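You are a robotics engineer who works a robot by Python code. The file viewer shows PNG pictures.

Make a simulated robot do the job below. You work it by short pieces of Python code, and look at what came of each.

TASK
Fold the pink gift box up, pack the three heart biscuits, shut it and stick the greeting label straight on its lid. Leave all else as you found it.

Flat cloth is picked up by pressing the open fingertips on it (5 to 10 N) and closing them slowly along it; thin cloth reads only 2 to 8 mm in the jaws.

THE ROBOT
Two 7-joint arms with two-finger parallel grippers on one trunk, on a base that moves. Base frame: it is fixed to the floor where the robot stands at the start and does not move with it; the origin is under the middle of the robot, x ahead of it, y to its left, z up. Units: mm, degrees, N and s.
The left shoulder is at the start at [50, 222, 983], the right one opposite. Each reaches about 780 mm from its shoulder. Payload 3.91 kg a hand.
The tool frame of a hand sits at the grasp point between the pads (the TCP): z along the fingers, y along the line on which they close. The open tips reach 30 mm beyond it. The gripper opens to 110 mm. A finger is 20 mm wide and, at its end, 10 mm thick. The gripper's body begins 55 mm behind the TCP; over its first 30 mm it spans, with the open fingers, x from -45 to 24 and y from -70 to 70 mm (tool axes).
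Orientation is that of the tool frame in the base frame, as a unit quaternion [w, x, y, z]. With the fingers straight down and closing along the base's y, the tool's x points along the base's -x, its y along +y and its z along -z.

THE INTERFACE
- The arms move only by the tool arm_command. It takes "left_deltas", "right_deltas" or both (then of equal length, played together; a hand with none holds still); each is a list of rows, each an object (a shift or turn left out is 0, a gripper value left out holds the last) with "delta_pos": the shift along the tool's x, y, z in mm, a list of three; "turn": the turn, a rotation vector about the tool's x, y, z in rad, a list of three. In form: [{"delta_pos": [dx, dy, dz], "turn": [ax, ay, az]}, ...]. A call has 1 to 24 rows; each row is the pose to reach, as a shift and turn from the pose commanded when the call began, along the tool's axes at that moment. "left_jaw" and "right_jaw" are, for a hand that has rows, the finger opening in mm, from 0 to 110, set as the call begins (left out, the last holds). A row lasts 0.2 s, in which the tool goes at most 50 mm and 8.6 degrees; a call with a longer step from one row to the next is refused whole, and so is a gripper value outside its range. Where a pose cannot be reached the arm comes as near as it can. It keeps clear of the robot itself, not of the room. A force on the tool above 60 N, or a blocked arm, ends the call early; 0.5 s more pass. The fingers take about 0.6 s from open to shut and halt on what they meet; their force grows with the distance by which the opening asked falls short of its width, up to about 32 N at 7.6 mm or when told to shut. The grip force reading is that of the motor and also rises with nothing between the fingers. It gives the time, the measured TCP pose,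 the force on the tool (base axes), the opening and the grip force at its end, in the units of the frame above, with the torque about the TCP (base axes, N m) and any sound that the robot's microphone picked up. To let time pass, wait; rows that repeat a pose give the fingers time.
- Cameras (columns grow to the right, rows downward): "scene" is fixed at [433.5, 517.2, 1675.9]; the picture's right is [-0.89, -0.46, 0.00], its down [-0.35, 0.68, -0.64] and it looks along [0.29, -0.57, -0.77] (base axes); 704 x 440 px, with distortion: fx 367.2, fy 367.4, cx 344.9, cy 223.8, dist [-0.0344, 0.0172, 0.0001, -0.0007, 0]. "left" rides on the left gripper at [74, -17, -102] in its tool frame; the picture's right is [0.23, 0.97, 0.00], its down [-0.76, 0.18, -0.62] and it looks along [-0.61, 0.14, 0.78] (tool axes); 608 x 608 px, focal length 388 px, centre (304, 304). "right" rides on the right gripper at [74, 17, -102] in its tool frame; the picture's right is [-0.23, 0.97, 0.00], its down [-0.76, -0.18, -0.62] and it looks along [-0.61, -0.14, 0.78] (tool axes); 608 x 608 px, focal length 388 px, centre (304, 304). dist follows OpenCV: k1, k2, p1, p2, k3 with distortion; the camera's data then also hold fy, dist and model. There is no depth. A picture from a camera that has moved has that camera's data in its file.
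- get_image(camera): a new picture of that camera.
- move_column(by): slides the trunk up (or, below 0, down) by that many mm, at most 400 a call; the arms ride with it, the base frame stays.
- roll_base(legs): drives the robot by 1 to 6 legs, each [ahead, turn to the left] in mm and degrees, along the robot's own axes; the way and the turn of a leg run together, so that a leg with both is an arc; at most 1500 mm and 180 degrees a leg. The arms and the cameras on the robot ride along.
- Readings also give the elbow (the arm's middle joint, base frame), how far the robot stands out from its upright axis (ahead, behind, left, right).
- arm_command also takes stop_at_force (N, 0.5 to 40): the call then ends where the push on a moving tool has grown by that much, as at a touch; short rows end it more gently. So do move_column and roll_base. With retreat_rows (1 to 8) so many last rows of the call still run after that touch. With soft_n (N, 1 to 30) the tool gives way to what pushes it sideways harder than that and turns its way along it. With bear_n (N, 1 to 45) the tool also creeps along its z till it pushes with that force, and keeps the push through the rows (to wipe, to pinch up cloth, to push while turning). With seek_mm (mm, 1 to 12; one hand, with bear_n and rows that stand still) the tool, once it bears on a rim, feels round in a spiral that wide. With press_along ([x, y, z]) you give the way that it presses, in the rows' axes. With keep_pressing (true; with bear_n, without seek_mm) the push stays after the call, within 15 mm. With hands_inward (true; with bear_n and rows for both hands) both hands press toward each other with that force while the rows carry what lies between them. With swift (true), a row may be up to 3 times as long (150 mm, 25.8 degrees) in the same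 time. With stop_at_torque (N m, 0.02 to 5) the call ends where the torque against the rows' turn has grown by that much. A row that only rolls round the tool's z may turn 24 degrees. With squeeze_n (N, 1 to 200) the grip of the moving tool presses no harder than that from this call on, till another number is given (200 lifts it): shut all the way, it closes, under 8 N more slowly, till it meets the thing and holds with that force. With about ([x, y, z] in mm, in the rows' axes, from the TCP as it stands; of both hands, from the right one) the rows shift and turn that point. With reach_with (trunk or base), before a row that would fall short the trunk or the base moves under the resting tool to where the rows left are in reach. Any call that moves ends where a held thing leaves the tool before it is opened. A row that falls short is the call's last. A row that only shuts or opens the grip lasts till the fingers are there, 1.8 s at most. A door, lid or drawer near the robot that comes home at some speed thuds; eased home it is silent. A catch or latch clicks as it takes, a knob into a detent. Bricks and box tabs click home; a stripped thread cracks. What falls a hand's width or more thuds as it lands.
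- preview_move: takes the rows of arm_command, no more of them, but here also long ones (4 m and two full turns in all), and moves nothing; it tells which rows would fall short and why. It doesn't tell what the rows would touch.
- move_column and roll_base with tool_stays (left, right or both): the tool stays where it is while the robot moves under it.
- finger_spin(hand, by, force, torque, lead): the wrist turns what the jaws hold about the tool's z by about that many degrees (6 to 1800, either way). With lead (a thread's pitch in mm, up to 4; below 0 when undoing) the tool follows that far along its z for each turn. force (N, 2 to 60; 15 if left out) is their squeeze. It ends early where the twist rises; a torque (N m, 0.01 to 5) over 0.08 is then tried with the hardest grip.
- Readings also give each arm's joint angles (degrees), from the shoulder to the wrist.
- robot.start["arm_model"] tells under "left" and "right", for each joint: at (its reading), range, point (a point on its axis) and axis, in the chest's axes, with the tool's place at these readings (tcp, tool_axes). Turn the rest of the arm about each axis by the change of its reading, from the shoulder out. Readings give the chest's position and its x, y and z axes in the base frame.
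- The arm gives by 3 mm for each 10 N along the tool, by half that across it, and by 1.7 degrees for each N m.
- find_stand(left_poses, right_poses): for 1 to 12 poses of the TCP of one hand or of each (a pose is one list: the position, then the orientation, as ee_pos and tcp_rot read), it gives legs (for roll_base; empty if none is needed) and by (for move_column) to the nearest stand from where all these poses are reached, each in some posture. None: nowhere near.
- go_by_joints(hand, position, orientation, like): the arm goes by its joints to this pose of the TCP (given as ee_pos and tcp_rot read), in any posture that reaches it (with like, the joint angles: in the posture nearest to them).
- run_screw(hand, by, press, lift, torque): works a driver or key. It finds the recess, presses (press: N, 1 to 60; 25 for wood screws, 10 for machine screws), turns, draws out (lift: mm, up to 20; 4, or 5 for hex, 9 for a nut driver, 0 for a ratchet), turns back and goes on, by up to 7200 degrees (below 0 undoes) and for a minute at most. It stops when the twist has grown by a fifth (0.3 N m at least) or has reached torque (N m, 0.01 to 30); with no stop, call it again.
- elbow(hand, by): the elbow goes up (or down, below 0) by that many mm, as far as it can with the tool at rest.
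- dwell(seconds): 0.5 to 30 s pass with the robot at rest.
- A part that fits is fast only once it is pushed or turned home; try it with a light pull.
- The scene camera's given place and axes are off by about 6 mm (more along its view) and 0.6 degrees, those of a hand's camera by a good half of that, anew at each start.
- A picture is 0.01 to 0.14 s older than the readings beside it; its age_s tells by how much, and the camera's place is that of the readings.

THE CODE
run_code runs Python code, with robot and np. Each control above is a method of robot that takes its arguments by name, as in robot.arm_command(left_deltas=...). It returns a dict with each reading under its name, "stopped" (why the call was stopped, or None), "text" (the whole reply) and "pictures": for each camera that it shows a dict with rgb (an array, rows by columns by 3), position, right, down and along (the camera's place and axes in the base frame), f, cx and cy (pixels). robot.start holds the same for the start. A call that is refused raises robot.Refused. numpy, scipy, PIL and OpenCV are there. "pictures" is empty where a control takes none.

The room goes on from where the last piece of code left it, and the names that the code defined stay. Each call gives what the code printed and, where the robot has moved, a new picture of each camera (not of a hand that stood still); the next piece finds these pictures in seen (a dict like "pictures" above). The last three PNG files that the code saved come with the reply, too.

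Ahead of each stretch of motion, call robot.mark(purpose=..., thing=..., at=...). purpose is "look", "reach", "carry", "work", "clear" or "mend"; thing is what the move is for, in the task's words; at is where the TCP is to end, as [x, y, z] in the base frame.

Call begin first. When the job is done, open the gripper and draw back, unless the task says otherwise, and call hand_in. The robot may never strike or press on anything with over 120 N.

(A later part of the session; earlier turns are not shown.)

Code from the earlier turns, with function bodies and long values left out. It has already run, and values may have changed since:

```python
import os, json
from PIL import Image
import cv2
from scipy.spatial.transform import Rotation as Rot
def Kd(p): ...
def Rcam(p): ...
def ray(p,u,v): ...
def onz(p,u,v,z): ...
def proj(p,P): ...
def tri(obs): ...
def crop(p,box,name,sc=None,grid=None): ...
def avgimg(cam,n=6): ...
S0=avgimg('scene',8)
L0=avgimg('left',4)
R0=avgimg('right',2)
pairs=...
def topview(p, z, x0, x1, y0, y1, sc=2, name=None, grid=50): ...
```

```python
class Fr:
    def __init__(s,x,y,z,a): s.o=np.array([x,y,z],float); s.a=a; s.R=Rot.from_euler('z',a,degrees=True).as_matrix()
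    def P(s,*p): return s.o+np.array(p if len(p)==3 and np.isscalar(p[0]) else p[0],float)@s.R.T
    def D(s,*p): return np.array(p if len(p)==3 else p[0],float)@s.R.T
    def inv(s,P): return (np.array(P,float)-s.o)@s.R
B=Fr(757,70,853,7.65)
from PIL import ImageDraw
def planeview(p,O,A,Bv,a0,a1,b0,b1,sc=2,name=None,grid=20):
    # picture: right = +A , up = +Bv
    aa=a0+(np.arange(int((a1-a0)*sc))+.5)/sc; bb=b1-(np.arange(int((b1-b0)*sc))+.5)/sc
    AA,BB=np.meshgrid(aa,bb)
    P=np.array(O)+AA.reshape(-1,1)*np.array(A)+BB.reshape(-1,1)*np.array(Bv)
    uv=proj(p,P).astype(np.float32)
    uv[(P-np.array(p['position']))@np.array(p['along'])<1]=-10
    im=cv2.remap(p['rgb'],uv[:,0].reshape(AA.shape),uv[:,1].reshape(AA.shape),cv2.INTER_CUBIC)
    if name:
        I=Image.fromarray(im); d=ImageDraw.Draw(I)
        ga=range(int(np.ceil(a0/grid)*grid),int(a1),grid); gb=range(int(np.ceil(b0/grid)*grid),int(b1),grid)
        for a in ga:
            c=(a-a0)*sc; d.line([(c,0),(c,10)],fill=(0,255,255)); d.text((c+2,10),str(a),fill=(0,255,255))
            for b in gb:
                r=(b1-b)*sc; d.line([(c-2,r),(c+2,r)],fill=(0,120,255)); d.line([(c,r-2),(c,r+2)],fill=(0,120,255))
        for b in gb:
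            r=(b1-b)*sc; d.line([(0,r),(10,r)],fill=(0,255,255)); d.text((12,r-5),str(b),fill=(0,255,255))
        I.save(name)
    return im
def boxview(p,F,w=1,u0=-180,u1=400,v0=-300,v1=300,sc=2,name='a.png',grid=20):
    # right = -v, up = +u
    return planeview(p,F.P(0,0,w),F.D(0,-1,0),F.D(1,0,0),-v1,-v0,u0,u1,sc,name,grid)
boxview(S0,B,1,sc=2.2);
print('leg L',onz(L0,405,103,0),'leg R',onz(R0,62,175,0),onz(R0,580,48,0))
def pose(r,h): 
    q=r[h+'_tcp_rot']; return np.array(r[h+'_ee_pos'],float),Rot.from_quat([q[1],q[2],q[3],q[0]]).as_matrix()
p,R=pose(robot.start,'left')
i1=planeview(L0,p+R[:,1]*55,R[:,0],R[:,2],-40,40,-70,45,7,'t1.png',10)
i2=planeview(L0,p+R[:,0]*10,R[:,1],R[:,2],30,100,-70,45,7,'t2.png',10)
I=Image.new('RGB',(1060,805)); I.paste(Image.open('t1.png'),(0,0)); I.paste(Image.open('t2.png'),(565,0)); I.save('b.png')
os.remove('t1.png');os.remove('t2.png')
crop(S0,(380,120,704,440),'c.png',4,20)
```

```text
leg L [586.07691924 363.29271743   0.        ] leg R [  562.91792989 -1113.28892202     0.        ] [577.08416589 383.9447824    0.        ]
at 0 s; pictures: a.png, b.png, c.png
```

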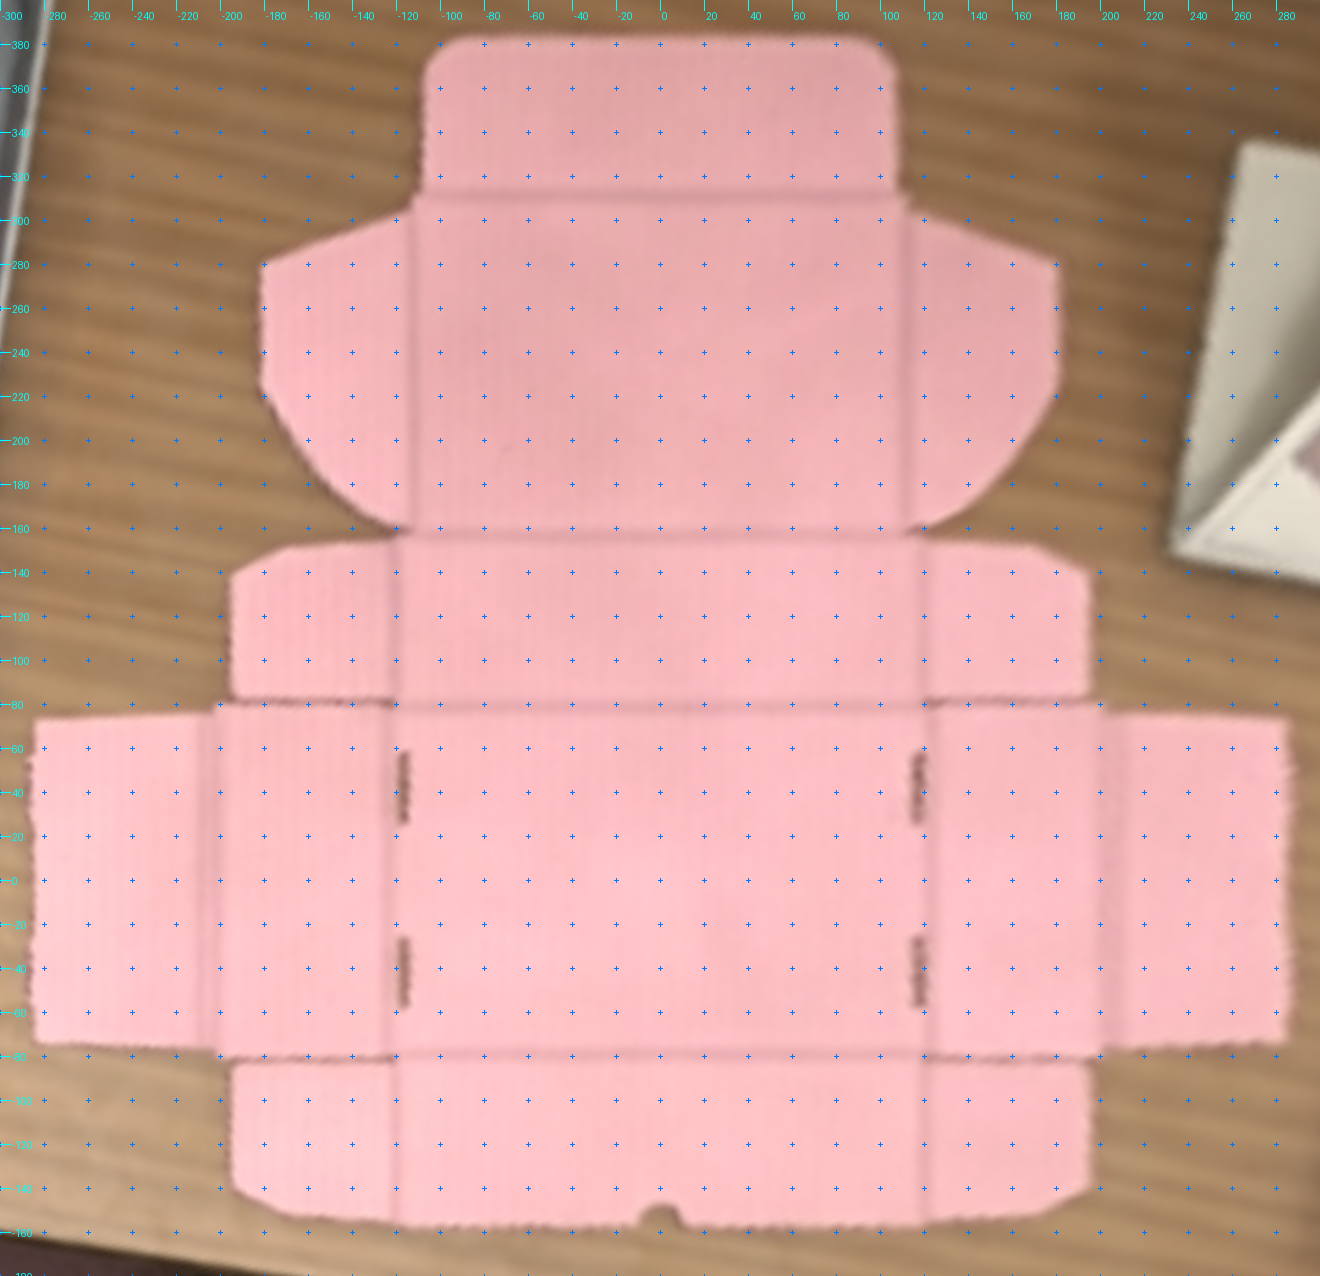

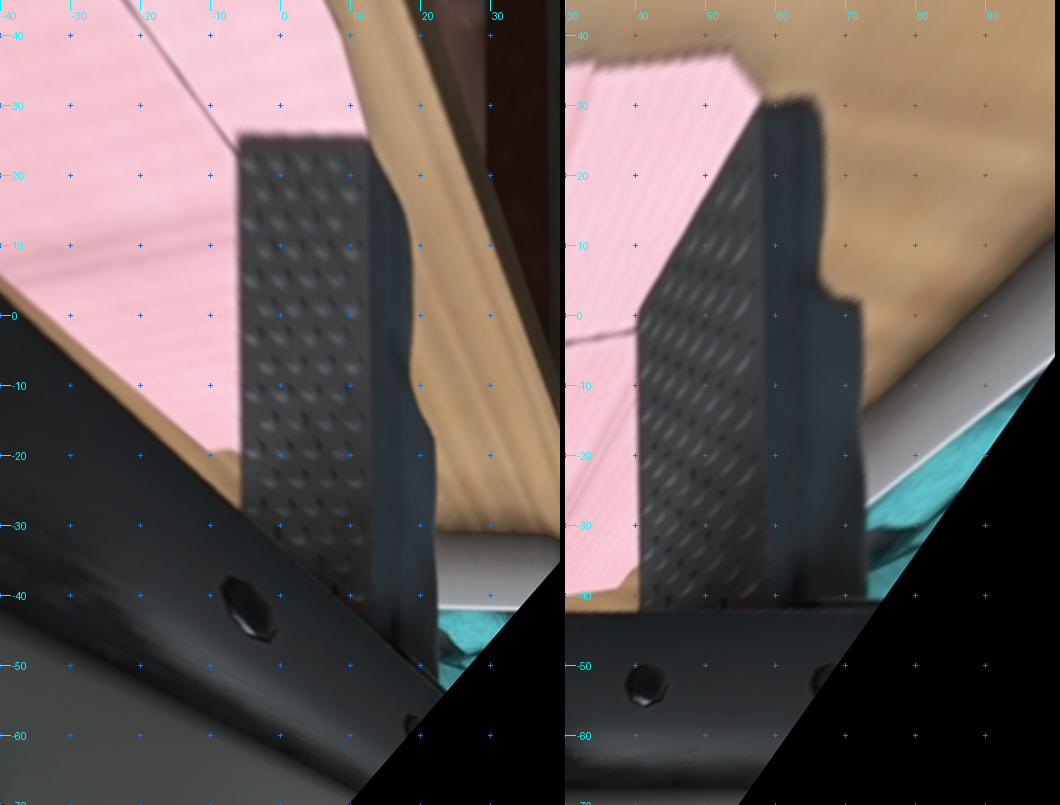

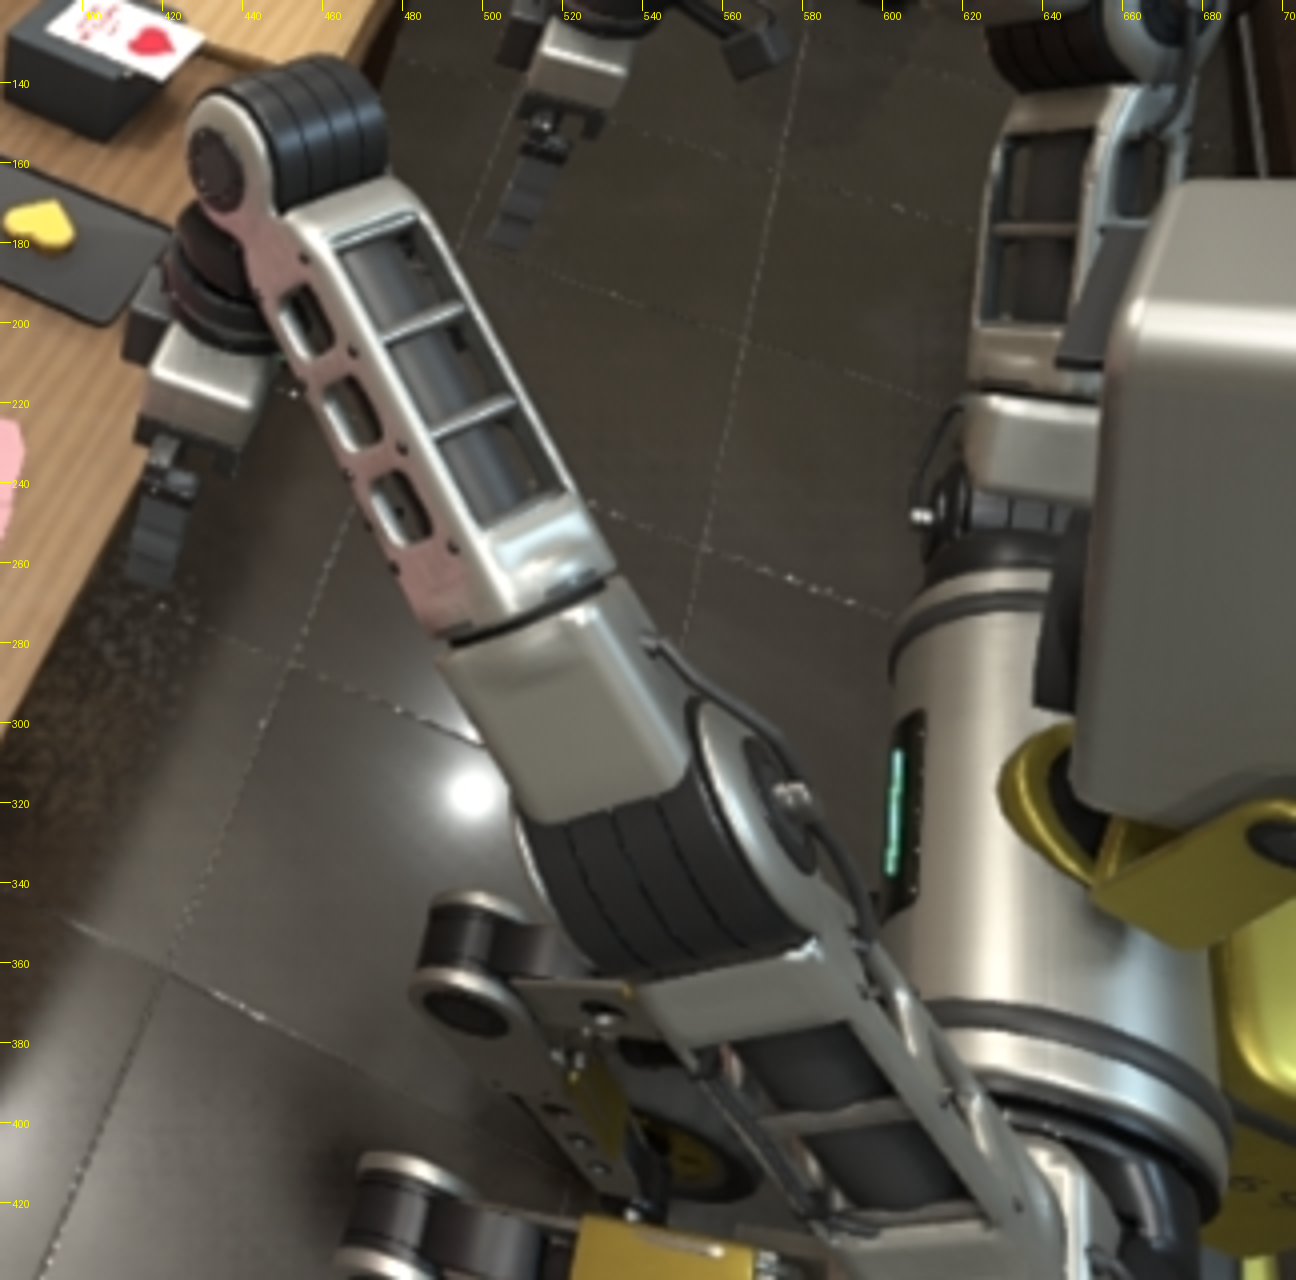

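```python
def ony(p,u,v,y):
    r=ray(p,u,v); o=np.array(p['position'],float); return o+r*(y-o[1])/r[1]
print('display',ony(S0,603,322,0).round(), 'cyl front',ony(S0,601,330,0).round())
for y in (-160,-120,-80): print('kneeR',ony(S0,496,371,y).round())
for y in (160,120,80): print('kneeL',ony(S0,478,430,y).round())
print('head',ony(S0,660,200,80).round(),ony(S0,650,318,80).round())
AM=robot.start['arm_model']
def fk(h,q,full=False):
    m=AM[h]; T=np.eye(4); pts=[];axs=[]
    for i in range(7):
        a=np.array(m['axis'][i],float); a/=np.linalg.norm(a); p=np.array(m['point'][i],float)
        pts.append(T[:3,:3]@p+T[:3,3]); axs.append(T[:3,:3]@a)
        R=Rot.from_rotvec(a*np.radians(q[i]-m['at'][i])).as_matrix()
        Ti=np.eye(4);Ti[:3,:3]=R;Ti[:3,3]=p-R@p; T=T@Ti
    P=T[:3,:3]@np.array(m['tcp'])+T[:3,3]; R=T[:3,:3]@np.array(m['tool_axes']).T
    return (P,R,np.array(pts),np.array(axs)) if full else (P,R)
def ik(h,P,R,q0,it=60,wn=0.0):
    q=np.array(q0,float); lo,hi=np.array(AM[h]['range']).T
    for k in range(it):
        p,r,pts,axs=fk(h,q,True)
        e=np.r_[(P-p)/200,Rot.from_matrix(R@r.T).as_rotvec()]
        J=np.vstack([np.cross(axs,p-pts).T/200,axs.T])
        mid=(lo+hi)/2; s=(q-mid)/((hi-lo)/2)
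        W=np.diag(1/(1+8*s**8))
        Jp=W@J.T@np.linalg.inv(J@W@J.T+1e-3*np.eye(6))
        dq=Jp@e+(np.eye(7)-Jp@J)@(-0.08*s**5)*(k<it-10)
        dq*=min(1,0.3/np.abs(dq).max()+1e-9)
        q=np.clip(q+np.degrees(dq),lo,hi)
    p,r=fk(h,q)
    return q,np.linalg.norm(P-p),np.degrees(np.linalg.norm(Rot.from_matrix(R@r.T).as_rotvec()))
def ori(head,lean=(0,0),F=None):
    """head: heading of tool x (camera side), deg; lean: (toward +u, toward +v) of the wrist, deg; in frame F"""
    R=Rot.from_euler('z',head-180,degrees=True).as_matrix()@np.diag([-1.,1,-1])
    R=Rot.from_rotvec(np.radians([-lean[1],lean[0],0])).as_matrix()@R
    return (F.R@R) if F is not None else R
def quat(R):
    q=Rot.from_matrix(R).as_quat(); return [float(q[3]),float(q[0]),float(q[1]),float(q[2])]
def test(stand,items):
    C=Fr(stand[0],stand[1],983+stand[3],stand[2]); qs={h:np.array(AM[h]['at']) for h in AM}
    for n,h,tip,hd,ln in items:
        R=ori(hd,ln,B); P=B.P(tip)-30*R[:,2]
        q,e,a=ik(h,C.inv(P),C.R.T@R,qs[h]); qs[h]=q
        print(f'{n:14s}{h:6s}',q.round(),round(e,1),round(a,1),'elbow',C.P(fk(h,q,True)[2][3]).round())
items=[('hold','left',(20,70,1),180,(-10,20)),('front0','right',(-122,-50,0),90,(0,0)),('front1','right',(-10,-50,50),90,(0,0)),
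('bear0','right',(110,-160,0),180,(0,0)),('bear1','right',(25,-120,50),180,(-25,0)),('side0','right',(0,-250,0),180,(0,0)),('side1','right',(0,-120,140),180,(0,0)),
('holdR','right',(0,-60,0),180,(-10,-20)),('Lside0','left',(0,250,0),180,(0,0)),('Lside1','left',(0,120,140),180,(0,0)),('Lbear','left',(110,160,40),180,(0,0)),('lidtop','left',(120,60,290),180,(-30,0))]
for st in [(340,10,7.65,150),(340,10,7.65,250)]:
    print(st); test(st,items)
```

```text
display [116.   0. 993.] cyl front [106.   0. 965.]
kneeR [ 129. -160.  243.]
kneeR [ 147. -120.  327.]
kneeR [165. -80. 412.]
kneeL [197. 160. 525.]
kneeL [171. 120. 397.]
kneeL [144.  80. 268.]
head [ 235.   80. 1364.] [ 125.   80. 1152.]
(340, 10, 7.65, 150)
hold          left   [  82.   42.  -95.  110. -101.   60. -111.] 0.0 0.0 elbow [ 565.  451. 1099.]
front0        right  [-66. 147.  61. 126. -89.  61.  12.] 81.0 14.8 elbow [ 677. -318. 1230.]
front1        right  [-66. 147.  66. 104. -76.  69. -14.] 83.9 13.1 elbow [ 677. -317. 1231.]
bear0         right  [ -66.  147.   50.   78.  -65.   61. -137.] 96.4 12.5 elbow [ 678. -320. 1226.]
bear1         right  [ -66.  147.   57.  121. -110.   62.  -86.] 2.6 0.4 elbow [ 678. -318. 1228.]
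side0         right  [ -57.  139.   33.  108.  -73.   52. -131.] 0.0 0.0 elbow [ 647. -360. 1245.]
side1         right  [ -61.  147.   69.  103.  -68.   81. -115.] 2.7 0.5 elbow [ 668. -318. 1251.]
holdR         right  [-66. 147.  49. 114. -91.  34. -99.] 30.2 4.1 elbow [ 678. -320. 1226.]
Lside0        left   [  87.   57.  -97.  108.  -95.   81. -129.] 0.0 0.0 elbow [ 503.  498. 1120.]
Lside1        left   [ 111.   36. -102.  104.  -73.   87. -114.] 0.0 0.0 elbow [ 574.  424. 1222.]
Lbear         left   [  93.   30.  -99.   76.  -85.   83. -134.] 0.0 0.0 elbow [ 607.  404. 1145.]
lidtop        left   [ 123.   21.  -98.   85.  -86.   84. -117.] 0.0 0.0 elbow [ 586.  357. 1286.]
(340, 10, 7.65, 250)
hold          left   [  70.   39.  -98.  101. -112.   51. -112.] 0.0 0.0 elbow [ 564.  437. 1147.]
front0        right  [ -66.  147.   48.  123. -106.   50.   21.] 156.2 24.1 elbow [ 678. -320. 1326.]
front1        right  [-66. 147.  53. 104. -83.  54.  -9.] 139.4 19.9 elbow [ 678. -319. 1327.]
bear0         right  [ -66.  147.   40.   77.  -63.   47. -137.] 171.8 20.7 elbow [ 678. -322. 1323.]
bear1         right  [ -66.  147.   44.  117. -127.   52.  -71.] 84.4 11.4 elbow [ 678. -321. 1324.]
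side0         right  [ -66.  147.   25.  101.  -75.   35. -128.] 32.9 4.3 elbow [ 677. -325. 1320.]
side1         right  [ -66.  147.   58.  106.  -75.   66. -112.] 23.6 3.8 elbow [ 677. -318. 1329.]
holdR         right  [ -66.  147.   38.  109. -114.   21.  -80.] 128.5 15.6 elbow [ 678. -322. 1323.]
Lside0        left   [  73.   53.  -98.  100. -105.   71. -130.] 0.0 0.0 elbow [ 512.  486. 1173.]
Lside1        left   [  94.   37.  -99.  106.  -88.   83. -111.] 0.0 0.0 elbow [ 587.  430. 1249.]
Lbear         left   [  80.   28.  -98.   71.  -94.   76. -136.] 0.0 0.0 elbow [ 609.  394. 1185.]
lidtop        left   [ 111.   24.  -98.   95.  -99.   79. -108.] 0.0 0.0 elbow [ 605.  375. 1331.]
at 0 s; pictures: none, as the robot has not moved
```

```python
from scipy.spatial.transform import Slerp
from scipy.interpolate import PchipInterpolator
ST={'last':robot.start}
def upd(r):
    d=dict(ST['last']); d.update(r); ST['last']=d; return r
def cur(h): return pose(ST['last'],h)
def tip(h):
    p,R=cur(h); return p+30*R[:,2]
def brief(r,hs=('left','right')):
    out=[f"t={r.get('time')} stopped={r.get('stopped')}"]
    for h in hs:
        if h+'_ee_pos' not in r: continue
        p,R=pose(r,h); Rb=B.R.T@R
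        out.append(f"  {h}: tipB={B.inv(p+30*R[:,2]).round(1)} zB={Rb[:,2].round(3)} head={np.degrees(np.arctan2(Rb[1,0],Rb[0,0])):.1f} F_B={(np.array(r[h+'_ft_force'])@B.R).round(1)} T_B={(np.array(r[h+'_torque'])@B.R).round(2)} w={r[h+'_grip_width']} g={r[h+'_gripper_force']} q={np.round(r[h+'_joint angles']).astype(int).tolist()}")
    known=('time','left_','right_','trunk travel','robot x','stands out','chest ')
    for l in r.get('text','').split('\n'):
        if l.strip() and not l.startswith(known): out.append('  > '+l)
    print('\n'.join(out))
def rows(start,poses):
    p0,R0=start
    return [{'delta_pos':[float(x) for x in R0.T@(p-p0)],'turn':[float(x) for x in Rot.from_matrix(R0.T@R).as_rotvec()]} for p,R in poses]
def ang(Ra,Rb): return np.degrees(np.linalg.norm(Rot.from_matrix(Ra.T@Rb).as_rotvec()))
def cost(pl,step,rstep):
    return np.r_[0,np.cumsum([max(np.linalg.norm(b[0]-a[0])/step,ang(a[1],b[1])/rstep,1e-3) for a,b in zip(pl[:-1],pl[1:])])]
def path(start,wps,step=35,rstep=6.5,n=None,ease=0.3):
    pl=[start]+list(wps); c=cost(pl,step,rstep)
    if n is None: n=max(1,int(np.ceil(c[-1])))
    t=np.arange(1,n+1)/n; t=t-ease*np.sin(2*np.pi*t)/(2*np.pi); t=np.clip(t*c[-1],0,c[-1])
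    P=np.array([p for p,_ in pl]); f=PchipInterpolator(c,P) if len(pl)>2 else (lambda s:P[0]+(P[1]-P[0])*s/c[-1])
    sl=Slerp(c,Rot.from_matrix([R for _,R in pl]))
    return [(f(s),sl(s).as_matrix()) for s in t]
def TP(t,head=180,lean=(0,0),F=None,off=(0,0)):
    """pose whose tip point (tool x,y offset 'off') lies at t in frame F (default box frame)"""
    F=F or B; R=ori(head,lean,F); return (F.P(t)-R@np.array([off[0],off[1],30.]),R)
def cmd(left=None,right=None,lj=None,rj=None,start=None,preview=False,quiet=False,**kw):
    a={}
    for h,pl,j in (('left',left,lj),('right',right,rj)):
        if pl is not None:
            a[h+'_deltas']=rows((start or {}).get(h) or cur(h),pl)
            if j is not None and not preview: a[h+'_jaw']=float(j)
    if preview:
        r=robot.preview_move(**a); print(r['text']); return r
    r=upd(robot.arm_command(**a,**kw))
    if not quiet: brief(r)
    return r
def go(left=None,right=None,step=35,rstep=6.5,n=None,ease=0.3,**kw):
    w={h:x for h,x in (('left',left),('right',right)) if x is not None}
    if n is None: n=max(max(1,int(np.ceil(cost([cur(h)]+list(x),step,rstep)[-1]))) for h,x in w.items())
    return cmd(**{h:path(cur(h),x,step,rstep,n,ease) for h,x in w.items()},**kw)
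def mark(purpose,thing,at): robot.mark(purpose=purpose,thing=thing,at=[float(round(x,1)) for x in (at[0] if isinstance(at,tuple) else at)])
def pic(c): return robot.get_image(camera=c)['pictures'][c]
robot.mark(purpose='reach',thing='pink gift box',at=[821,50,1246])
r=upd(robot.move_column(by=130)); print(r['text'])
r=upd(robot.roll_base(legs=[[330,0]])); print(r['text'])
```

```text
time: 2.2
left_ee_pos: [491.2, 49.0, 1244.2]
left_tcp_rot: [0.0, -0.001, 1.0, 0.0]
left_ft_force: [0.3, -0.5, 0.2]
left_torque: [0.0, 0.01, -0.02]
left_grip_width: 110.3
left_gripper_force: 0.0
left_joint angles: [130.6, -2.2, -105.7, 32.5, -53.2, 115.2, -142.6]
left_elbow: [278.8, 190.8, 1299.4]
right_ee_pos: [383.8, -300.0, 1216.7]
right_tcp_rot: [-0.001, 0.001, 1.0, 0.0]
right_ft_force: [0.1, -0.2, 0.5]
right_torque: [0.05, 0.01, 0.01]
right_grip_width: 109.9
right_gripper_force: 0.1
right_joint angles: [-16.7, 137.5, 40.4, 87.3, -44.3, 103.5, -152.6]
right_elbow: [129.6, -414.6, 1327.2]
trunk travel left (down, up): [-355.0, 127.0]
robot x, y, heading: [0.9, -3.5, -0.1]
stands out: [540.0, 293.0, 293.0, 488.0]
chest position: [0.4, -0.4, 1111.9]
chest axes: [[1.0, 0.0, -0.0001], [0.0, 1.0, 0.0001], [0.0001, -0.0001, 1.0]]
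time: 4.7
left_ee_pos: [823.4, 44.2, 1245.6]
left_tcp_rot: [-0.001, 0.003, 1.0, 0.0]
left_ft_force: [-0.7, 0.4, 0.3]
left_torque: [-0.01, 0.05, 0.01]
left_grip_width: 110.3
left_gripper_force: 0.1
left_joint angles: [130.6, -2.5, -105.7, 32.0, -53.2, 115.4, -142.8]
left_elbow: [610.9, 185.8, 1299.5]
right_ee_pos: [711.3, -304.0, 1218.2]
right_tcp_rot: [0.0, 0.005, 1.0, 0.0]
right_ft_force: [-0.1, 1.2, -0.9]
right_torque: [-0.04, 0.03, 0.0]
right_grip_width: 109.9
right_gripper_force: 0.0
right_joint angles: [-16.7, 137.5, 40.4, 87.3, -44.4, 103.5, -152.7]
right_elbow: [456.8, -418.9, 1324.0]
trunk travel left (down, up): [-354.0, 128.0]
robot x, y, heading: [326.5, -2.4, -0.3]
stands out: [540.0, 293.0, 293.0, 487.0]
chest position: [331.1, -0.7, 1112.4]
chest axes: [[1.0, -0.0077, -0.0003], [0.0077, 1.0, 0.0], [0.0003, 0.0, 1.0]]
at 5 s; pictures: scene, right, left
```

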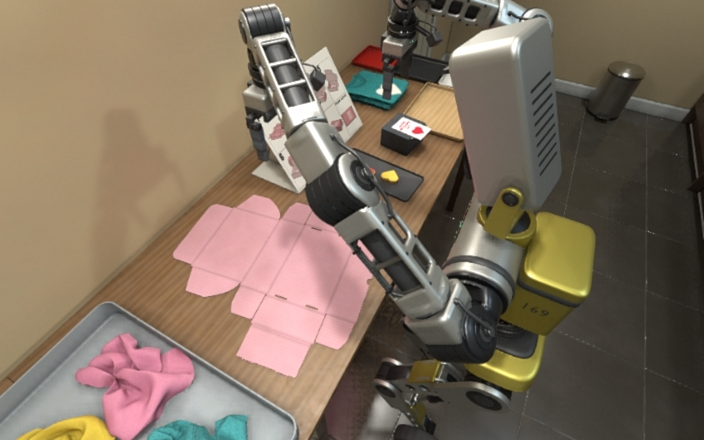

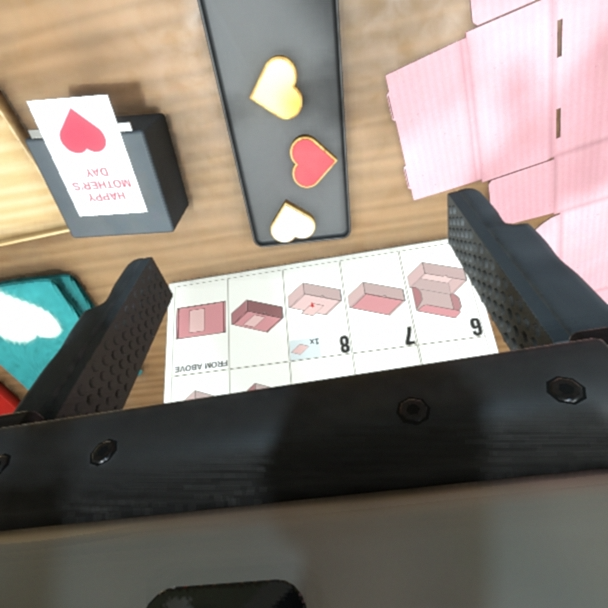

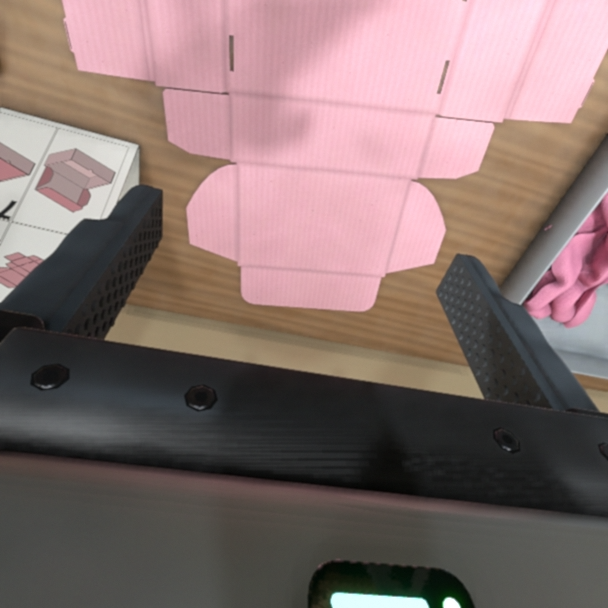

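```python
R1=avgimg('right',5); L1=avgimg('left',5); S1=avgimg('scene',4)
crop(R1['rgb'][::-1,::-1],(110,200,450,380),'a.png',4)
boxview(R1,B,1,u0=-180,u1=260,v0=-320,v1=0,sc=2.6,name='b.png');
boxview(L1,B,1,u0=-20,u1=400,v0=-300,v1=300,sc=2.2,name='c.png');
```

```text
at 5 s; pictures: a.png, b.png, c.png
```

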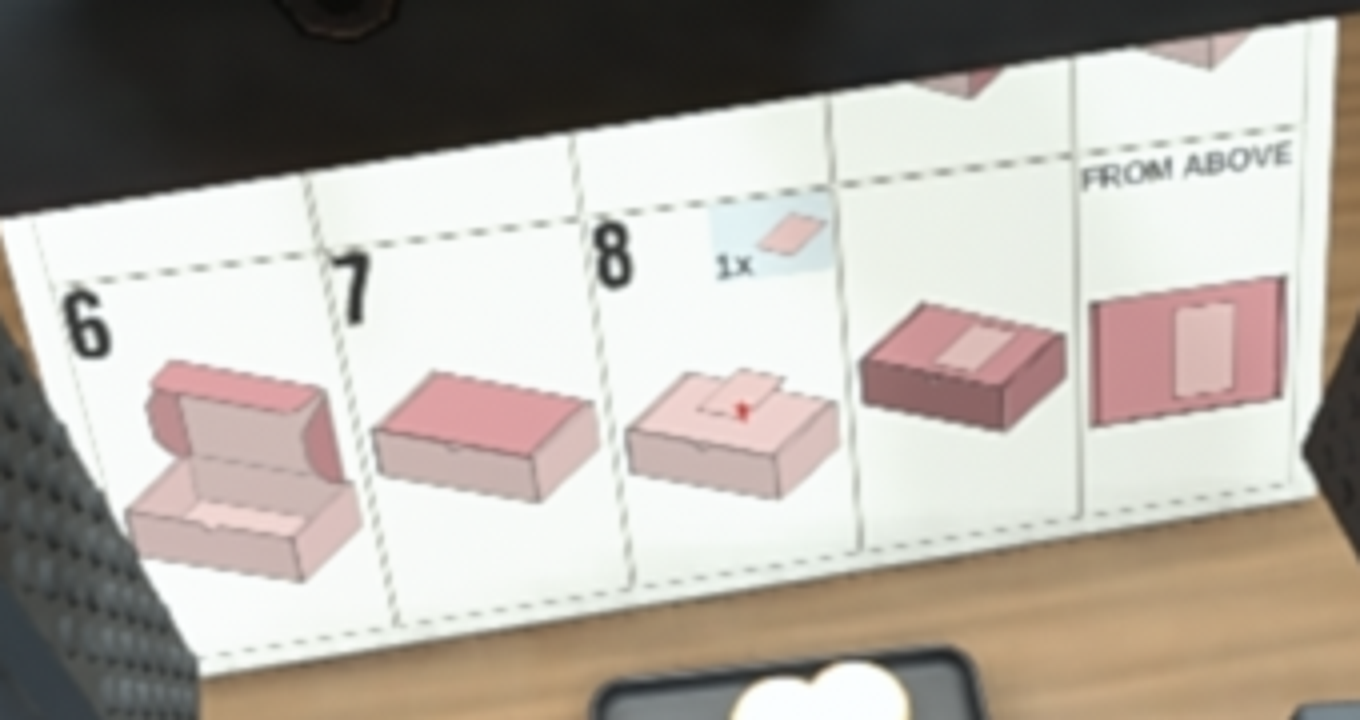

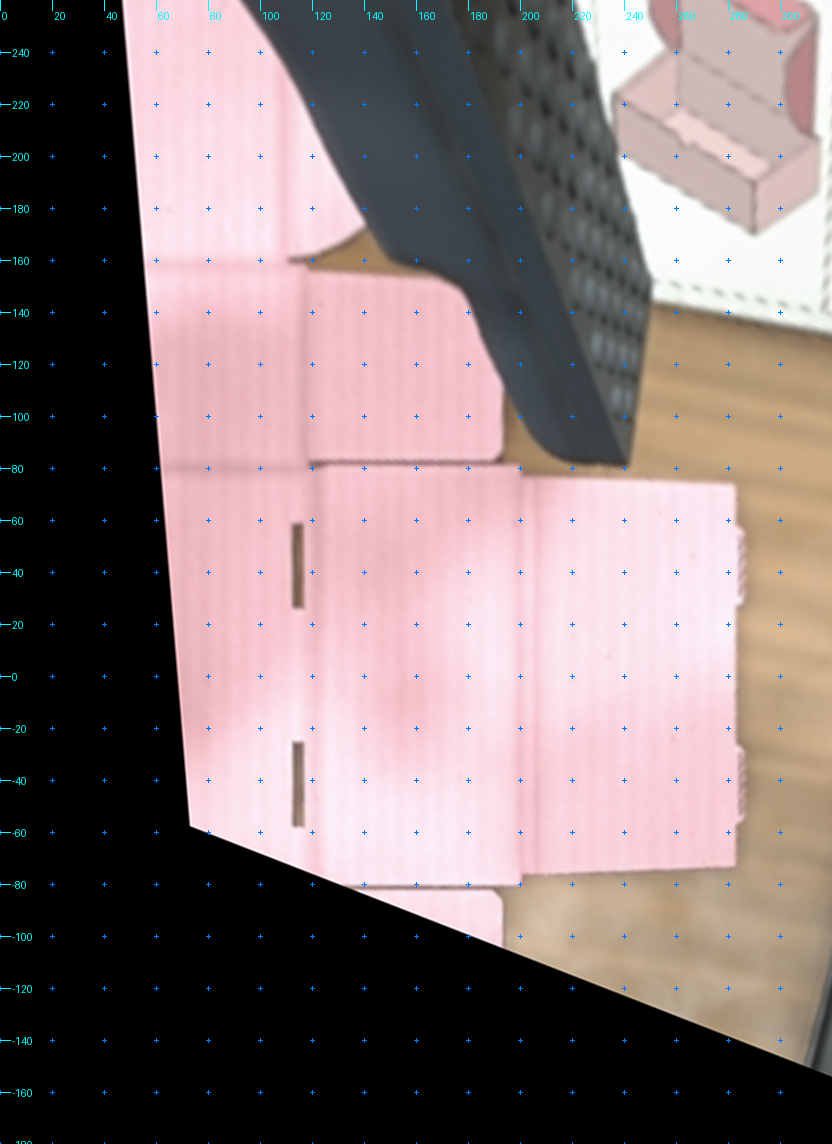

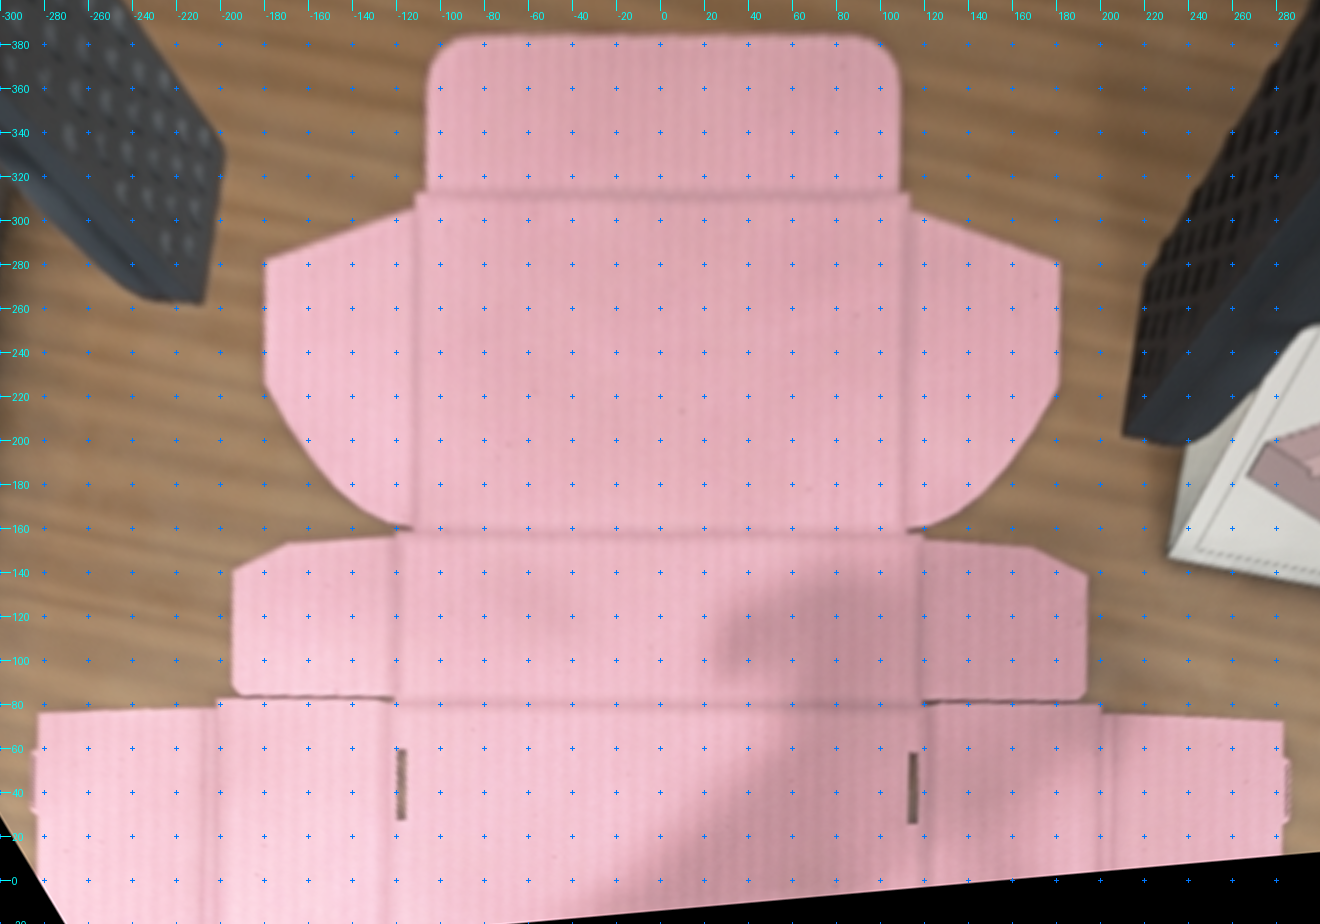

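```python
B=Fr(757.3,71.2,852,7.55)
def chest():
    r=ST['last']; return np.array(r['chest position'],float),np.array(r['chest axes'],float).T
def ikw(h,pz,q0=None):
    c,Rc=chest(); q0=ST['last'][h+'_joint angles'] if q0 is None else q0
    return ik(h,Rc.T@(pz[0]-c),Rc.T@pz[1],q0)
PR=TP((-165,-95,70),90,(-2,0),off=(0,-35))
q,e,a=ikw('right',PR,[85,45,-95,110,-100,60,-20]); print(PR[0],q.round(),e,a)
c,Rc=chest(); q0=np.array(ST['last']['right_joint angles'])
for t in np.linspace(0,1,9):
    P,R,pts,_=fk('right',q0+(q-q0)*t,True); print((c+Rc@P).round(),(Rc@R)[:,2].round(2),(c+Rc@pts[3]).round())
qR=q
PL=TP((15,72,25),180,(0,0))
print(ikw('left',PL))
go(left=[PL],preview=True);
```

```text
[639.85015788 -40.19764545 953.2032072 ] [107.  23. -99. 123. -80.  80.  -0.] 1.2730419646209808e-13 3.7106601091462874e-14
[ 712. -303. 1218.] [ 0. -0. -1.] [ 458. -415. 1327.]
[ 683. -395. 1188.] [ 0.08  0.12 -0.99] [ 400. -468. 1282.]
[ 668. -434. 1124.] [ 0.12  0.28 -0.95] [ 373. -504. 1213.]
[ 679. -410. 1055.] [ 0.11  0.44 -0.89] [ 384. -520. 1140.]
[ 704. -335. 1008.] [ 0.04  0.55 -0.84] [ 431. -516. 1083.]
[ 717. -232.  992.] [-0.06  0.57 -0.82] [ 500. -491. 1058.]
[ 703. -131.  989.] [-0.13  0.47 -0.87] [ 571. -448. 1072.]
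[669. -61. 978.] [-0.11  0.27 -0.96] [ 626. -391. 1120.]
[640. -40. 953.] [ 0.03  0.   -1.  ] [ 649. -326. 1189.]
(array([  96.53667802,   39.82470817, -101.11380118,  105.11016878,
        -86.94485044,   82.01875628, -107.418643  ]), np.float64(2.49399488080602e-13), np.float64(3.5700086776725346e-14))
every row is in reach
at 5 s; pictures: scene
```

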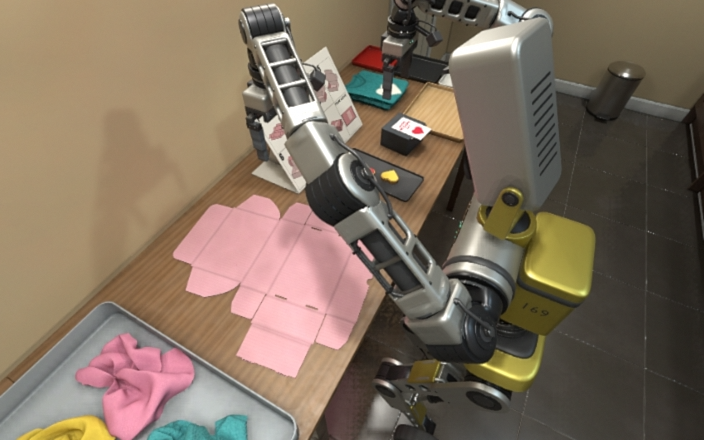

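```python
PL=TP((15,72,12),180,(0,0))
mark('reach','pink gift box (hold its base down)',TP((15,72,1)))
r=go(left=[PL],lj=50)
```

```text
t=7.2 stopped=None
  left: tipB=[15.2 71.3 10.8] zB=[ 0.006 -0.    -1.   ] head=179.9 F_B=[-0.2  0.3 -0.1] T_B=[0.   0.01 0.  ] w=50.0 g=0.1 q=[112, 34, -124, 105, -77, 65, -109]
  right: tipB=[ -94.7 -365.9  336.4] zB=[ 0.  0. -1.] head=171.9 F_B=[ 1.3 -0.2  0.7] T_B=[ 0.01  0.01 -0.01] w=109.9 g=0.0 q=[-17, 138, 40, 87, -44, 104, -153]
  > left joints allow a turn about the tool's z of: [60.0, -290.0]
at 7 s; pictures: scene, left
```

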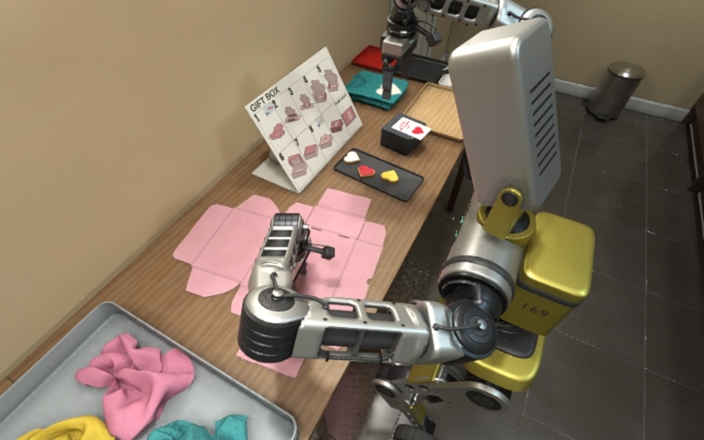

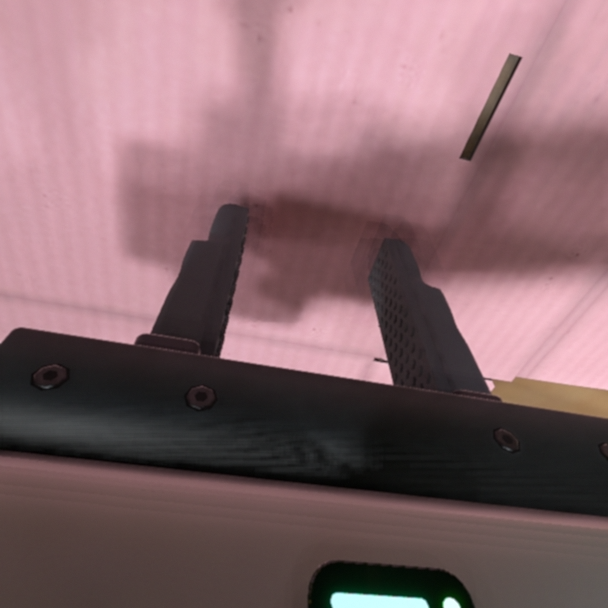

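```python
mark('work','pink gift box (hold its base down)',TP((15,72,1)))
r=cmd(left=[cur('left')]*5,bear_n=18,keep_pressing=True)
```

```text
t=8.4 stopped=None
  left: tipB=[14.8 70.8  1.1] zB=[ 0.006 -0.    -1.   ] head=179.9 F_B=[-1.6  4.  18.4] T_B=[ 0.09  0.1  -0.02] w=50.0 g=0.0 q=[111, 33, -124, 105, -78, 64, -109]
  right: tipB=[ -94.5 -365.1  335.2] zB=[ 0.002 -0.    -1.   ] head=171.9 F_B=[ 0.6 -0.3 -0.1] T_B=[-0.   -0.01  0.  ] w=109.9 g=0.1 q=[-17, 137, 40, 87, -44, 103, -153]
  > left joints allow a turn about the tool's z of: [60.0, -290.0]
at 8 s; pictures: scene, left
```

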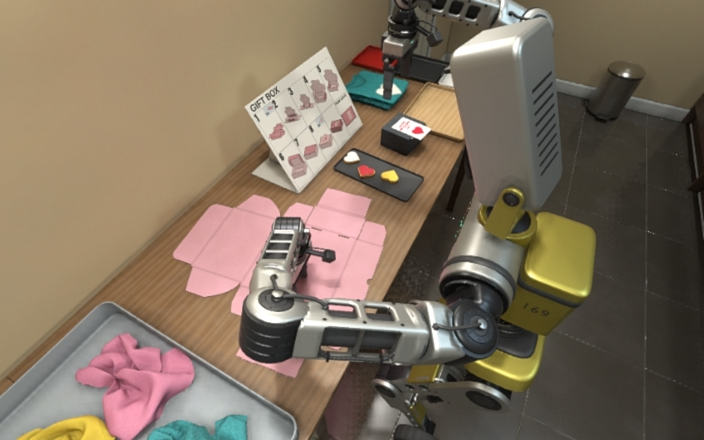

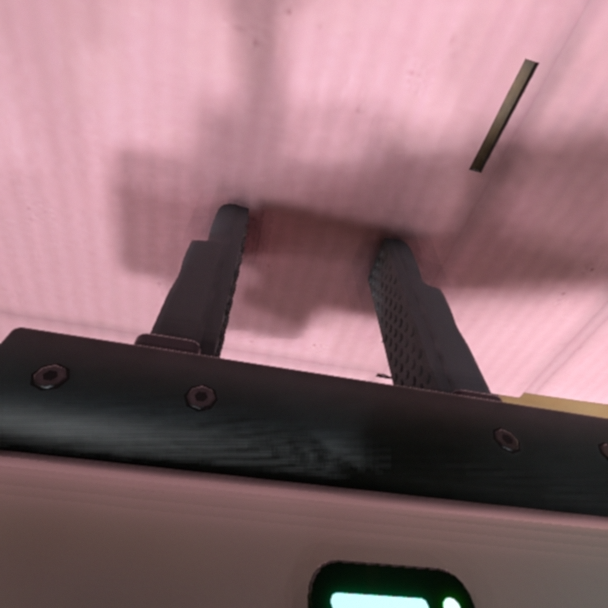

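```python
PR=TP((-166,-95,60),90,(-2,0),off=(0,-35))
mark('reach','front wall of the pink gift box',PR)
q,e,a=ikw('right',PR,[100,35,-112,123,-80,68,0]); print(q.round())
r=upd(robot.go_by_joints(hand='right',position=[float(x) for x in PR[0]],orientation=quat(PR[1]),like=[float(x) for x in q])); brief(r)
```

```text
[ 107.   23. -101.  123.  -81.   78.   -0.]
t=14.4 stopped=None
  left: tipB=[14.9 70.7  1.1] zB=[ 0.006 -0.    -1.   ] head=179.8 F_B=[-2.5  3.6 18.5] T_B=[ 0.1   0.15 -0.06] w=50.0 g=0.1 q=[111, 34, -124, 105, -78, 64, -109]
  right: tipB=[-131.   -94.2   62. ] zB=[ 0.033  0.002 -0.999] head=89.8 F_B=[ 0.1 -0.2  0.2] T_B=[ 0.02 -0.    0.  ] w=109.9 g=0.0 q=[105, 23, -100, 123, -82, 80, 0]
at 14 s; pictures: scene, right
```

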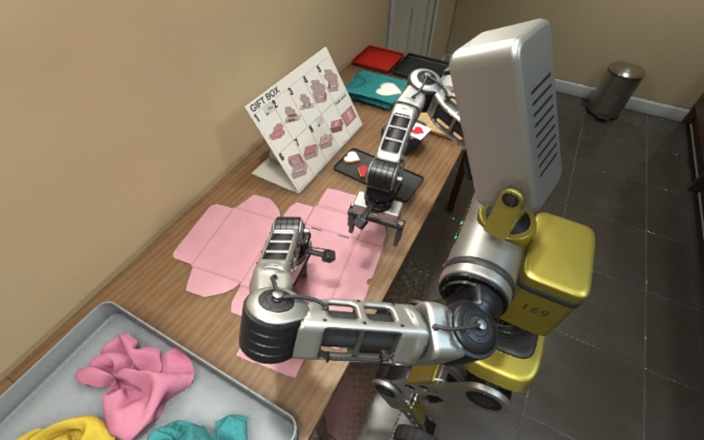

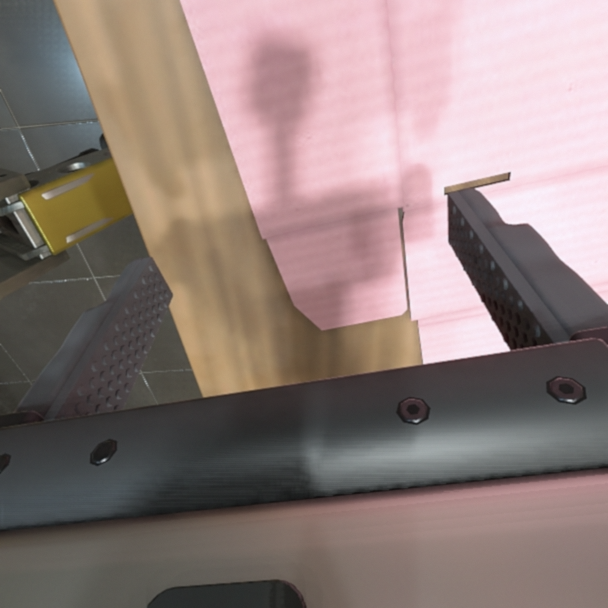

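```python
R2=avgimg('right',4); L2=avgimg('left',3)
boxview(R2,B,1,u0=-190,u1=-20,v0=-230,v1=-20,sc=5,name='a.png',grid=10);
boxview(L2,B,1,u0=-70,u1=100,v0=0,v1=200,sc=5,name='b.png',grid=10);
```

```text
at 14 s; pictures: a.png, b.png
```

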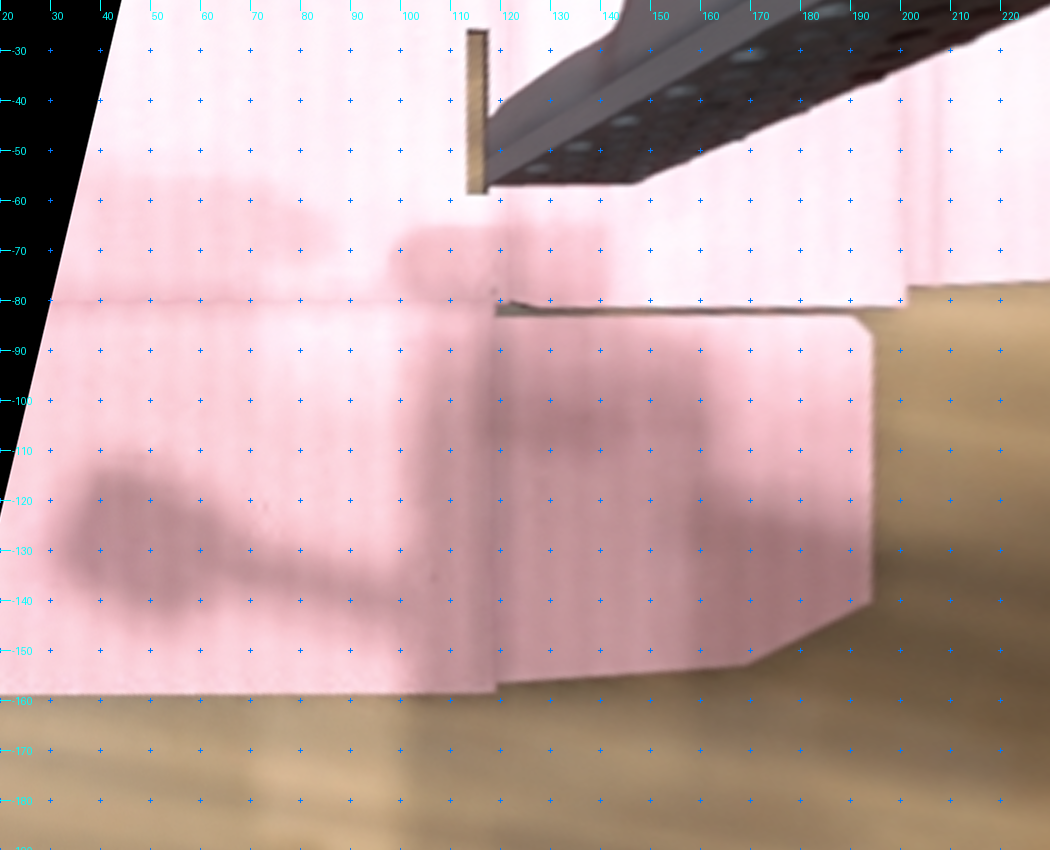

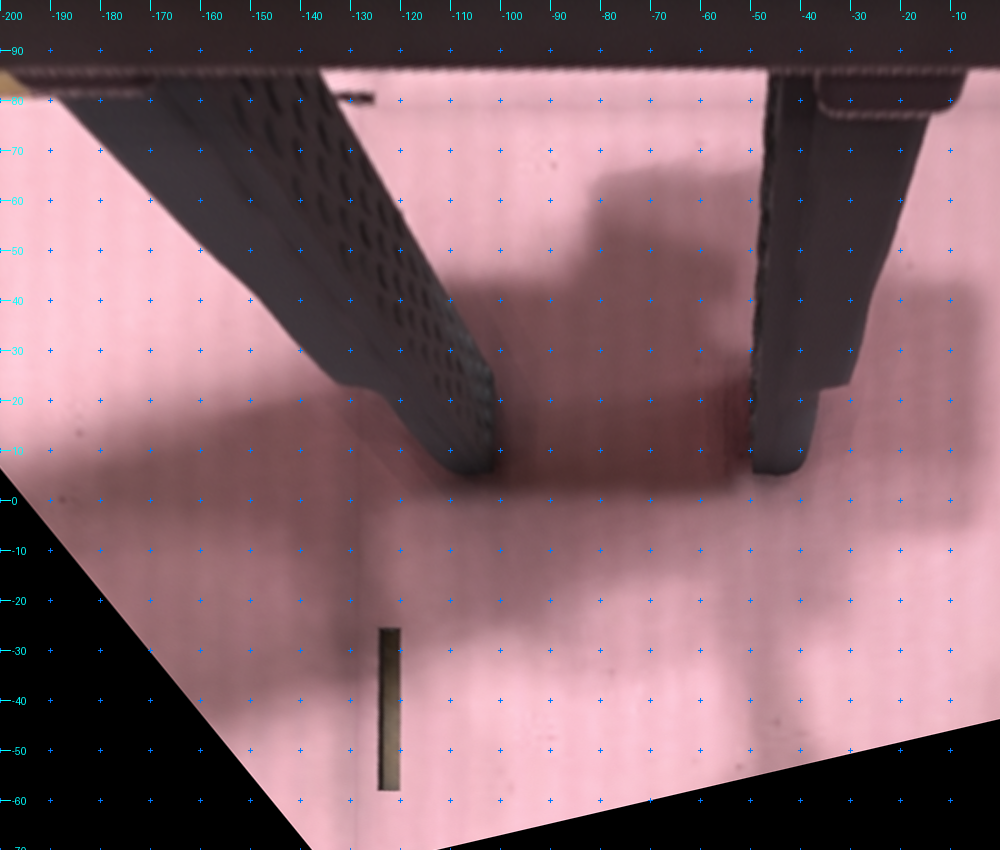

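```python
def mosaic(items,name,sc=10,half=20):
    tiles=[]
    for p,(u,v),marks in items:
        u0,v0=int(u)-half,int(v)-half
        a=p['rgb'][max(v0,0):v0+2*half,max(u0,0):u0+2*half].astype(float)
        a=(255*(a/255)**0.6).astype(np.uint8)
        im=Image.fromarray(a).resize((2*half*sc,2*half*sc),Image.BICUBIC); d=ImageDraw.Draw(im)
        for k in range(2*half):
            if (u0+k)%5==0: d.line([((k+.5)*sc,0),((k+.5)*sc,8)],fill=(255,255,0)); d.text(((k+.5)*sc-8,9),str(u0+k),fill=(255,255,0))
            if (v0+k)%5==0: d.line([(0,(k+.5)*sc),(8,(k+.5)*sc)],fill=(255,255,0)); d.text((9,(k+.5)*sc-5),str(v0+k),fill=(255,255,0))
        for m in marks:
            x,y=(m[0]-u0+.5)*sc,(m[1]-v0+.5)*sc; d.ellipse([x-3,y-3,x+3,y+3],outline=(0,255,0))
        tiles.append(im)
    n=len(tiles); cols=min(n,4); rws=(n+cols-1)//cols; s=2*half*sc
    I=Image.new('RGB',(cols*s,rws*s))
    for i,t in enumerate(tiles): I.paste(t,((i%cols)*s,(i//cols)*s))
    I.save(name)
items=[]
for P_,h,rr,w in ((R2,'right',ST['last'],109.9),(L0,'left',robot.start,110.3)):
    p,R=pose(rr,h)
    print(h,'cam in tool',R.T@(P_['position']-p),(Rcam(P_)@R).round(4))
    for sx in (10,-10):
        for sy in (1,-1):
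            uv=proj(P_,p+R@np.array([sx,sy*w/2,30]))[0]; print(h,sx,sy,uv.round(1)); items.append((P_,uv,[uv]))
mosaic(items,'a.png',sc=8,half=22)
```

```text
right cam in tool [  72.92655145   17.27071159 -100.93295108] [[-2.262e-01  9.741e-01 -4.000e-04]
 [-7.612e-01 -1.770e-01 -6.239e-01]
 [-6.078e-01 -1.409e-01  7.815e-01]]
right 10 1 [449.8 188.1]
right 10 -1 [159.6 250. ]
right -10 1 [449.7 237.6]
right -10 -1 [181.1 290.2]
left cam in tool [  73.03525396  -17.55396475 -100.1       ] [[ 0.2256  0.9742  0.0017]
 [-0.7621  0.1776 -0.6226]
 [-0.6069  0.1392  0.7825]]
left 10 1 [450.7 252.2]
left 10 -1 [158.5 190. ]
left -10 1 [428.9 292.5]
left -10 -1 [158.6 239.6]
at 14 s; pictures: a.png
```

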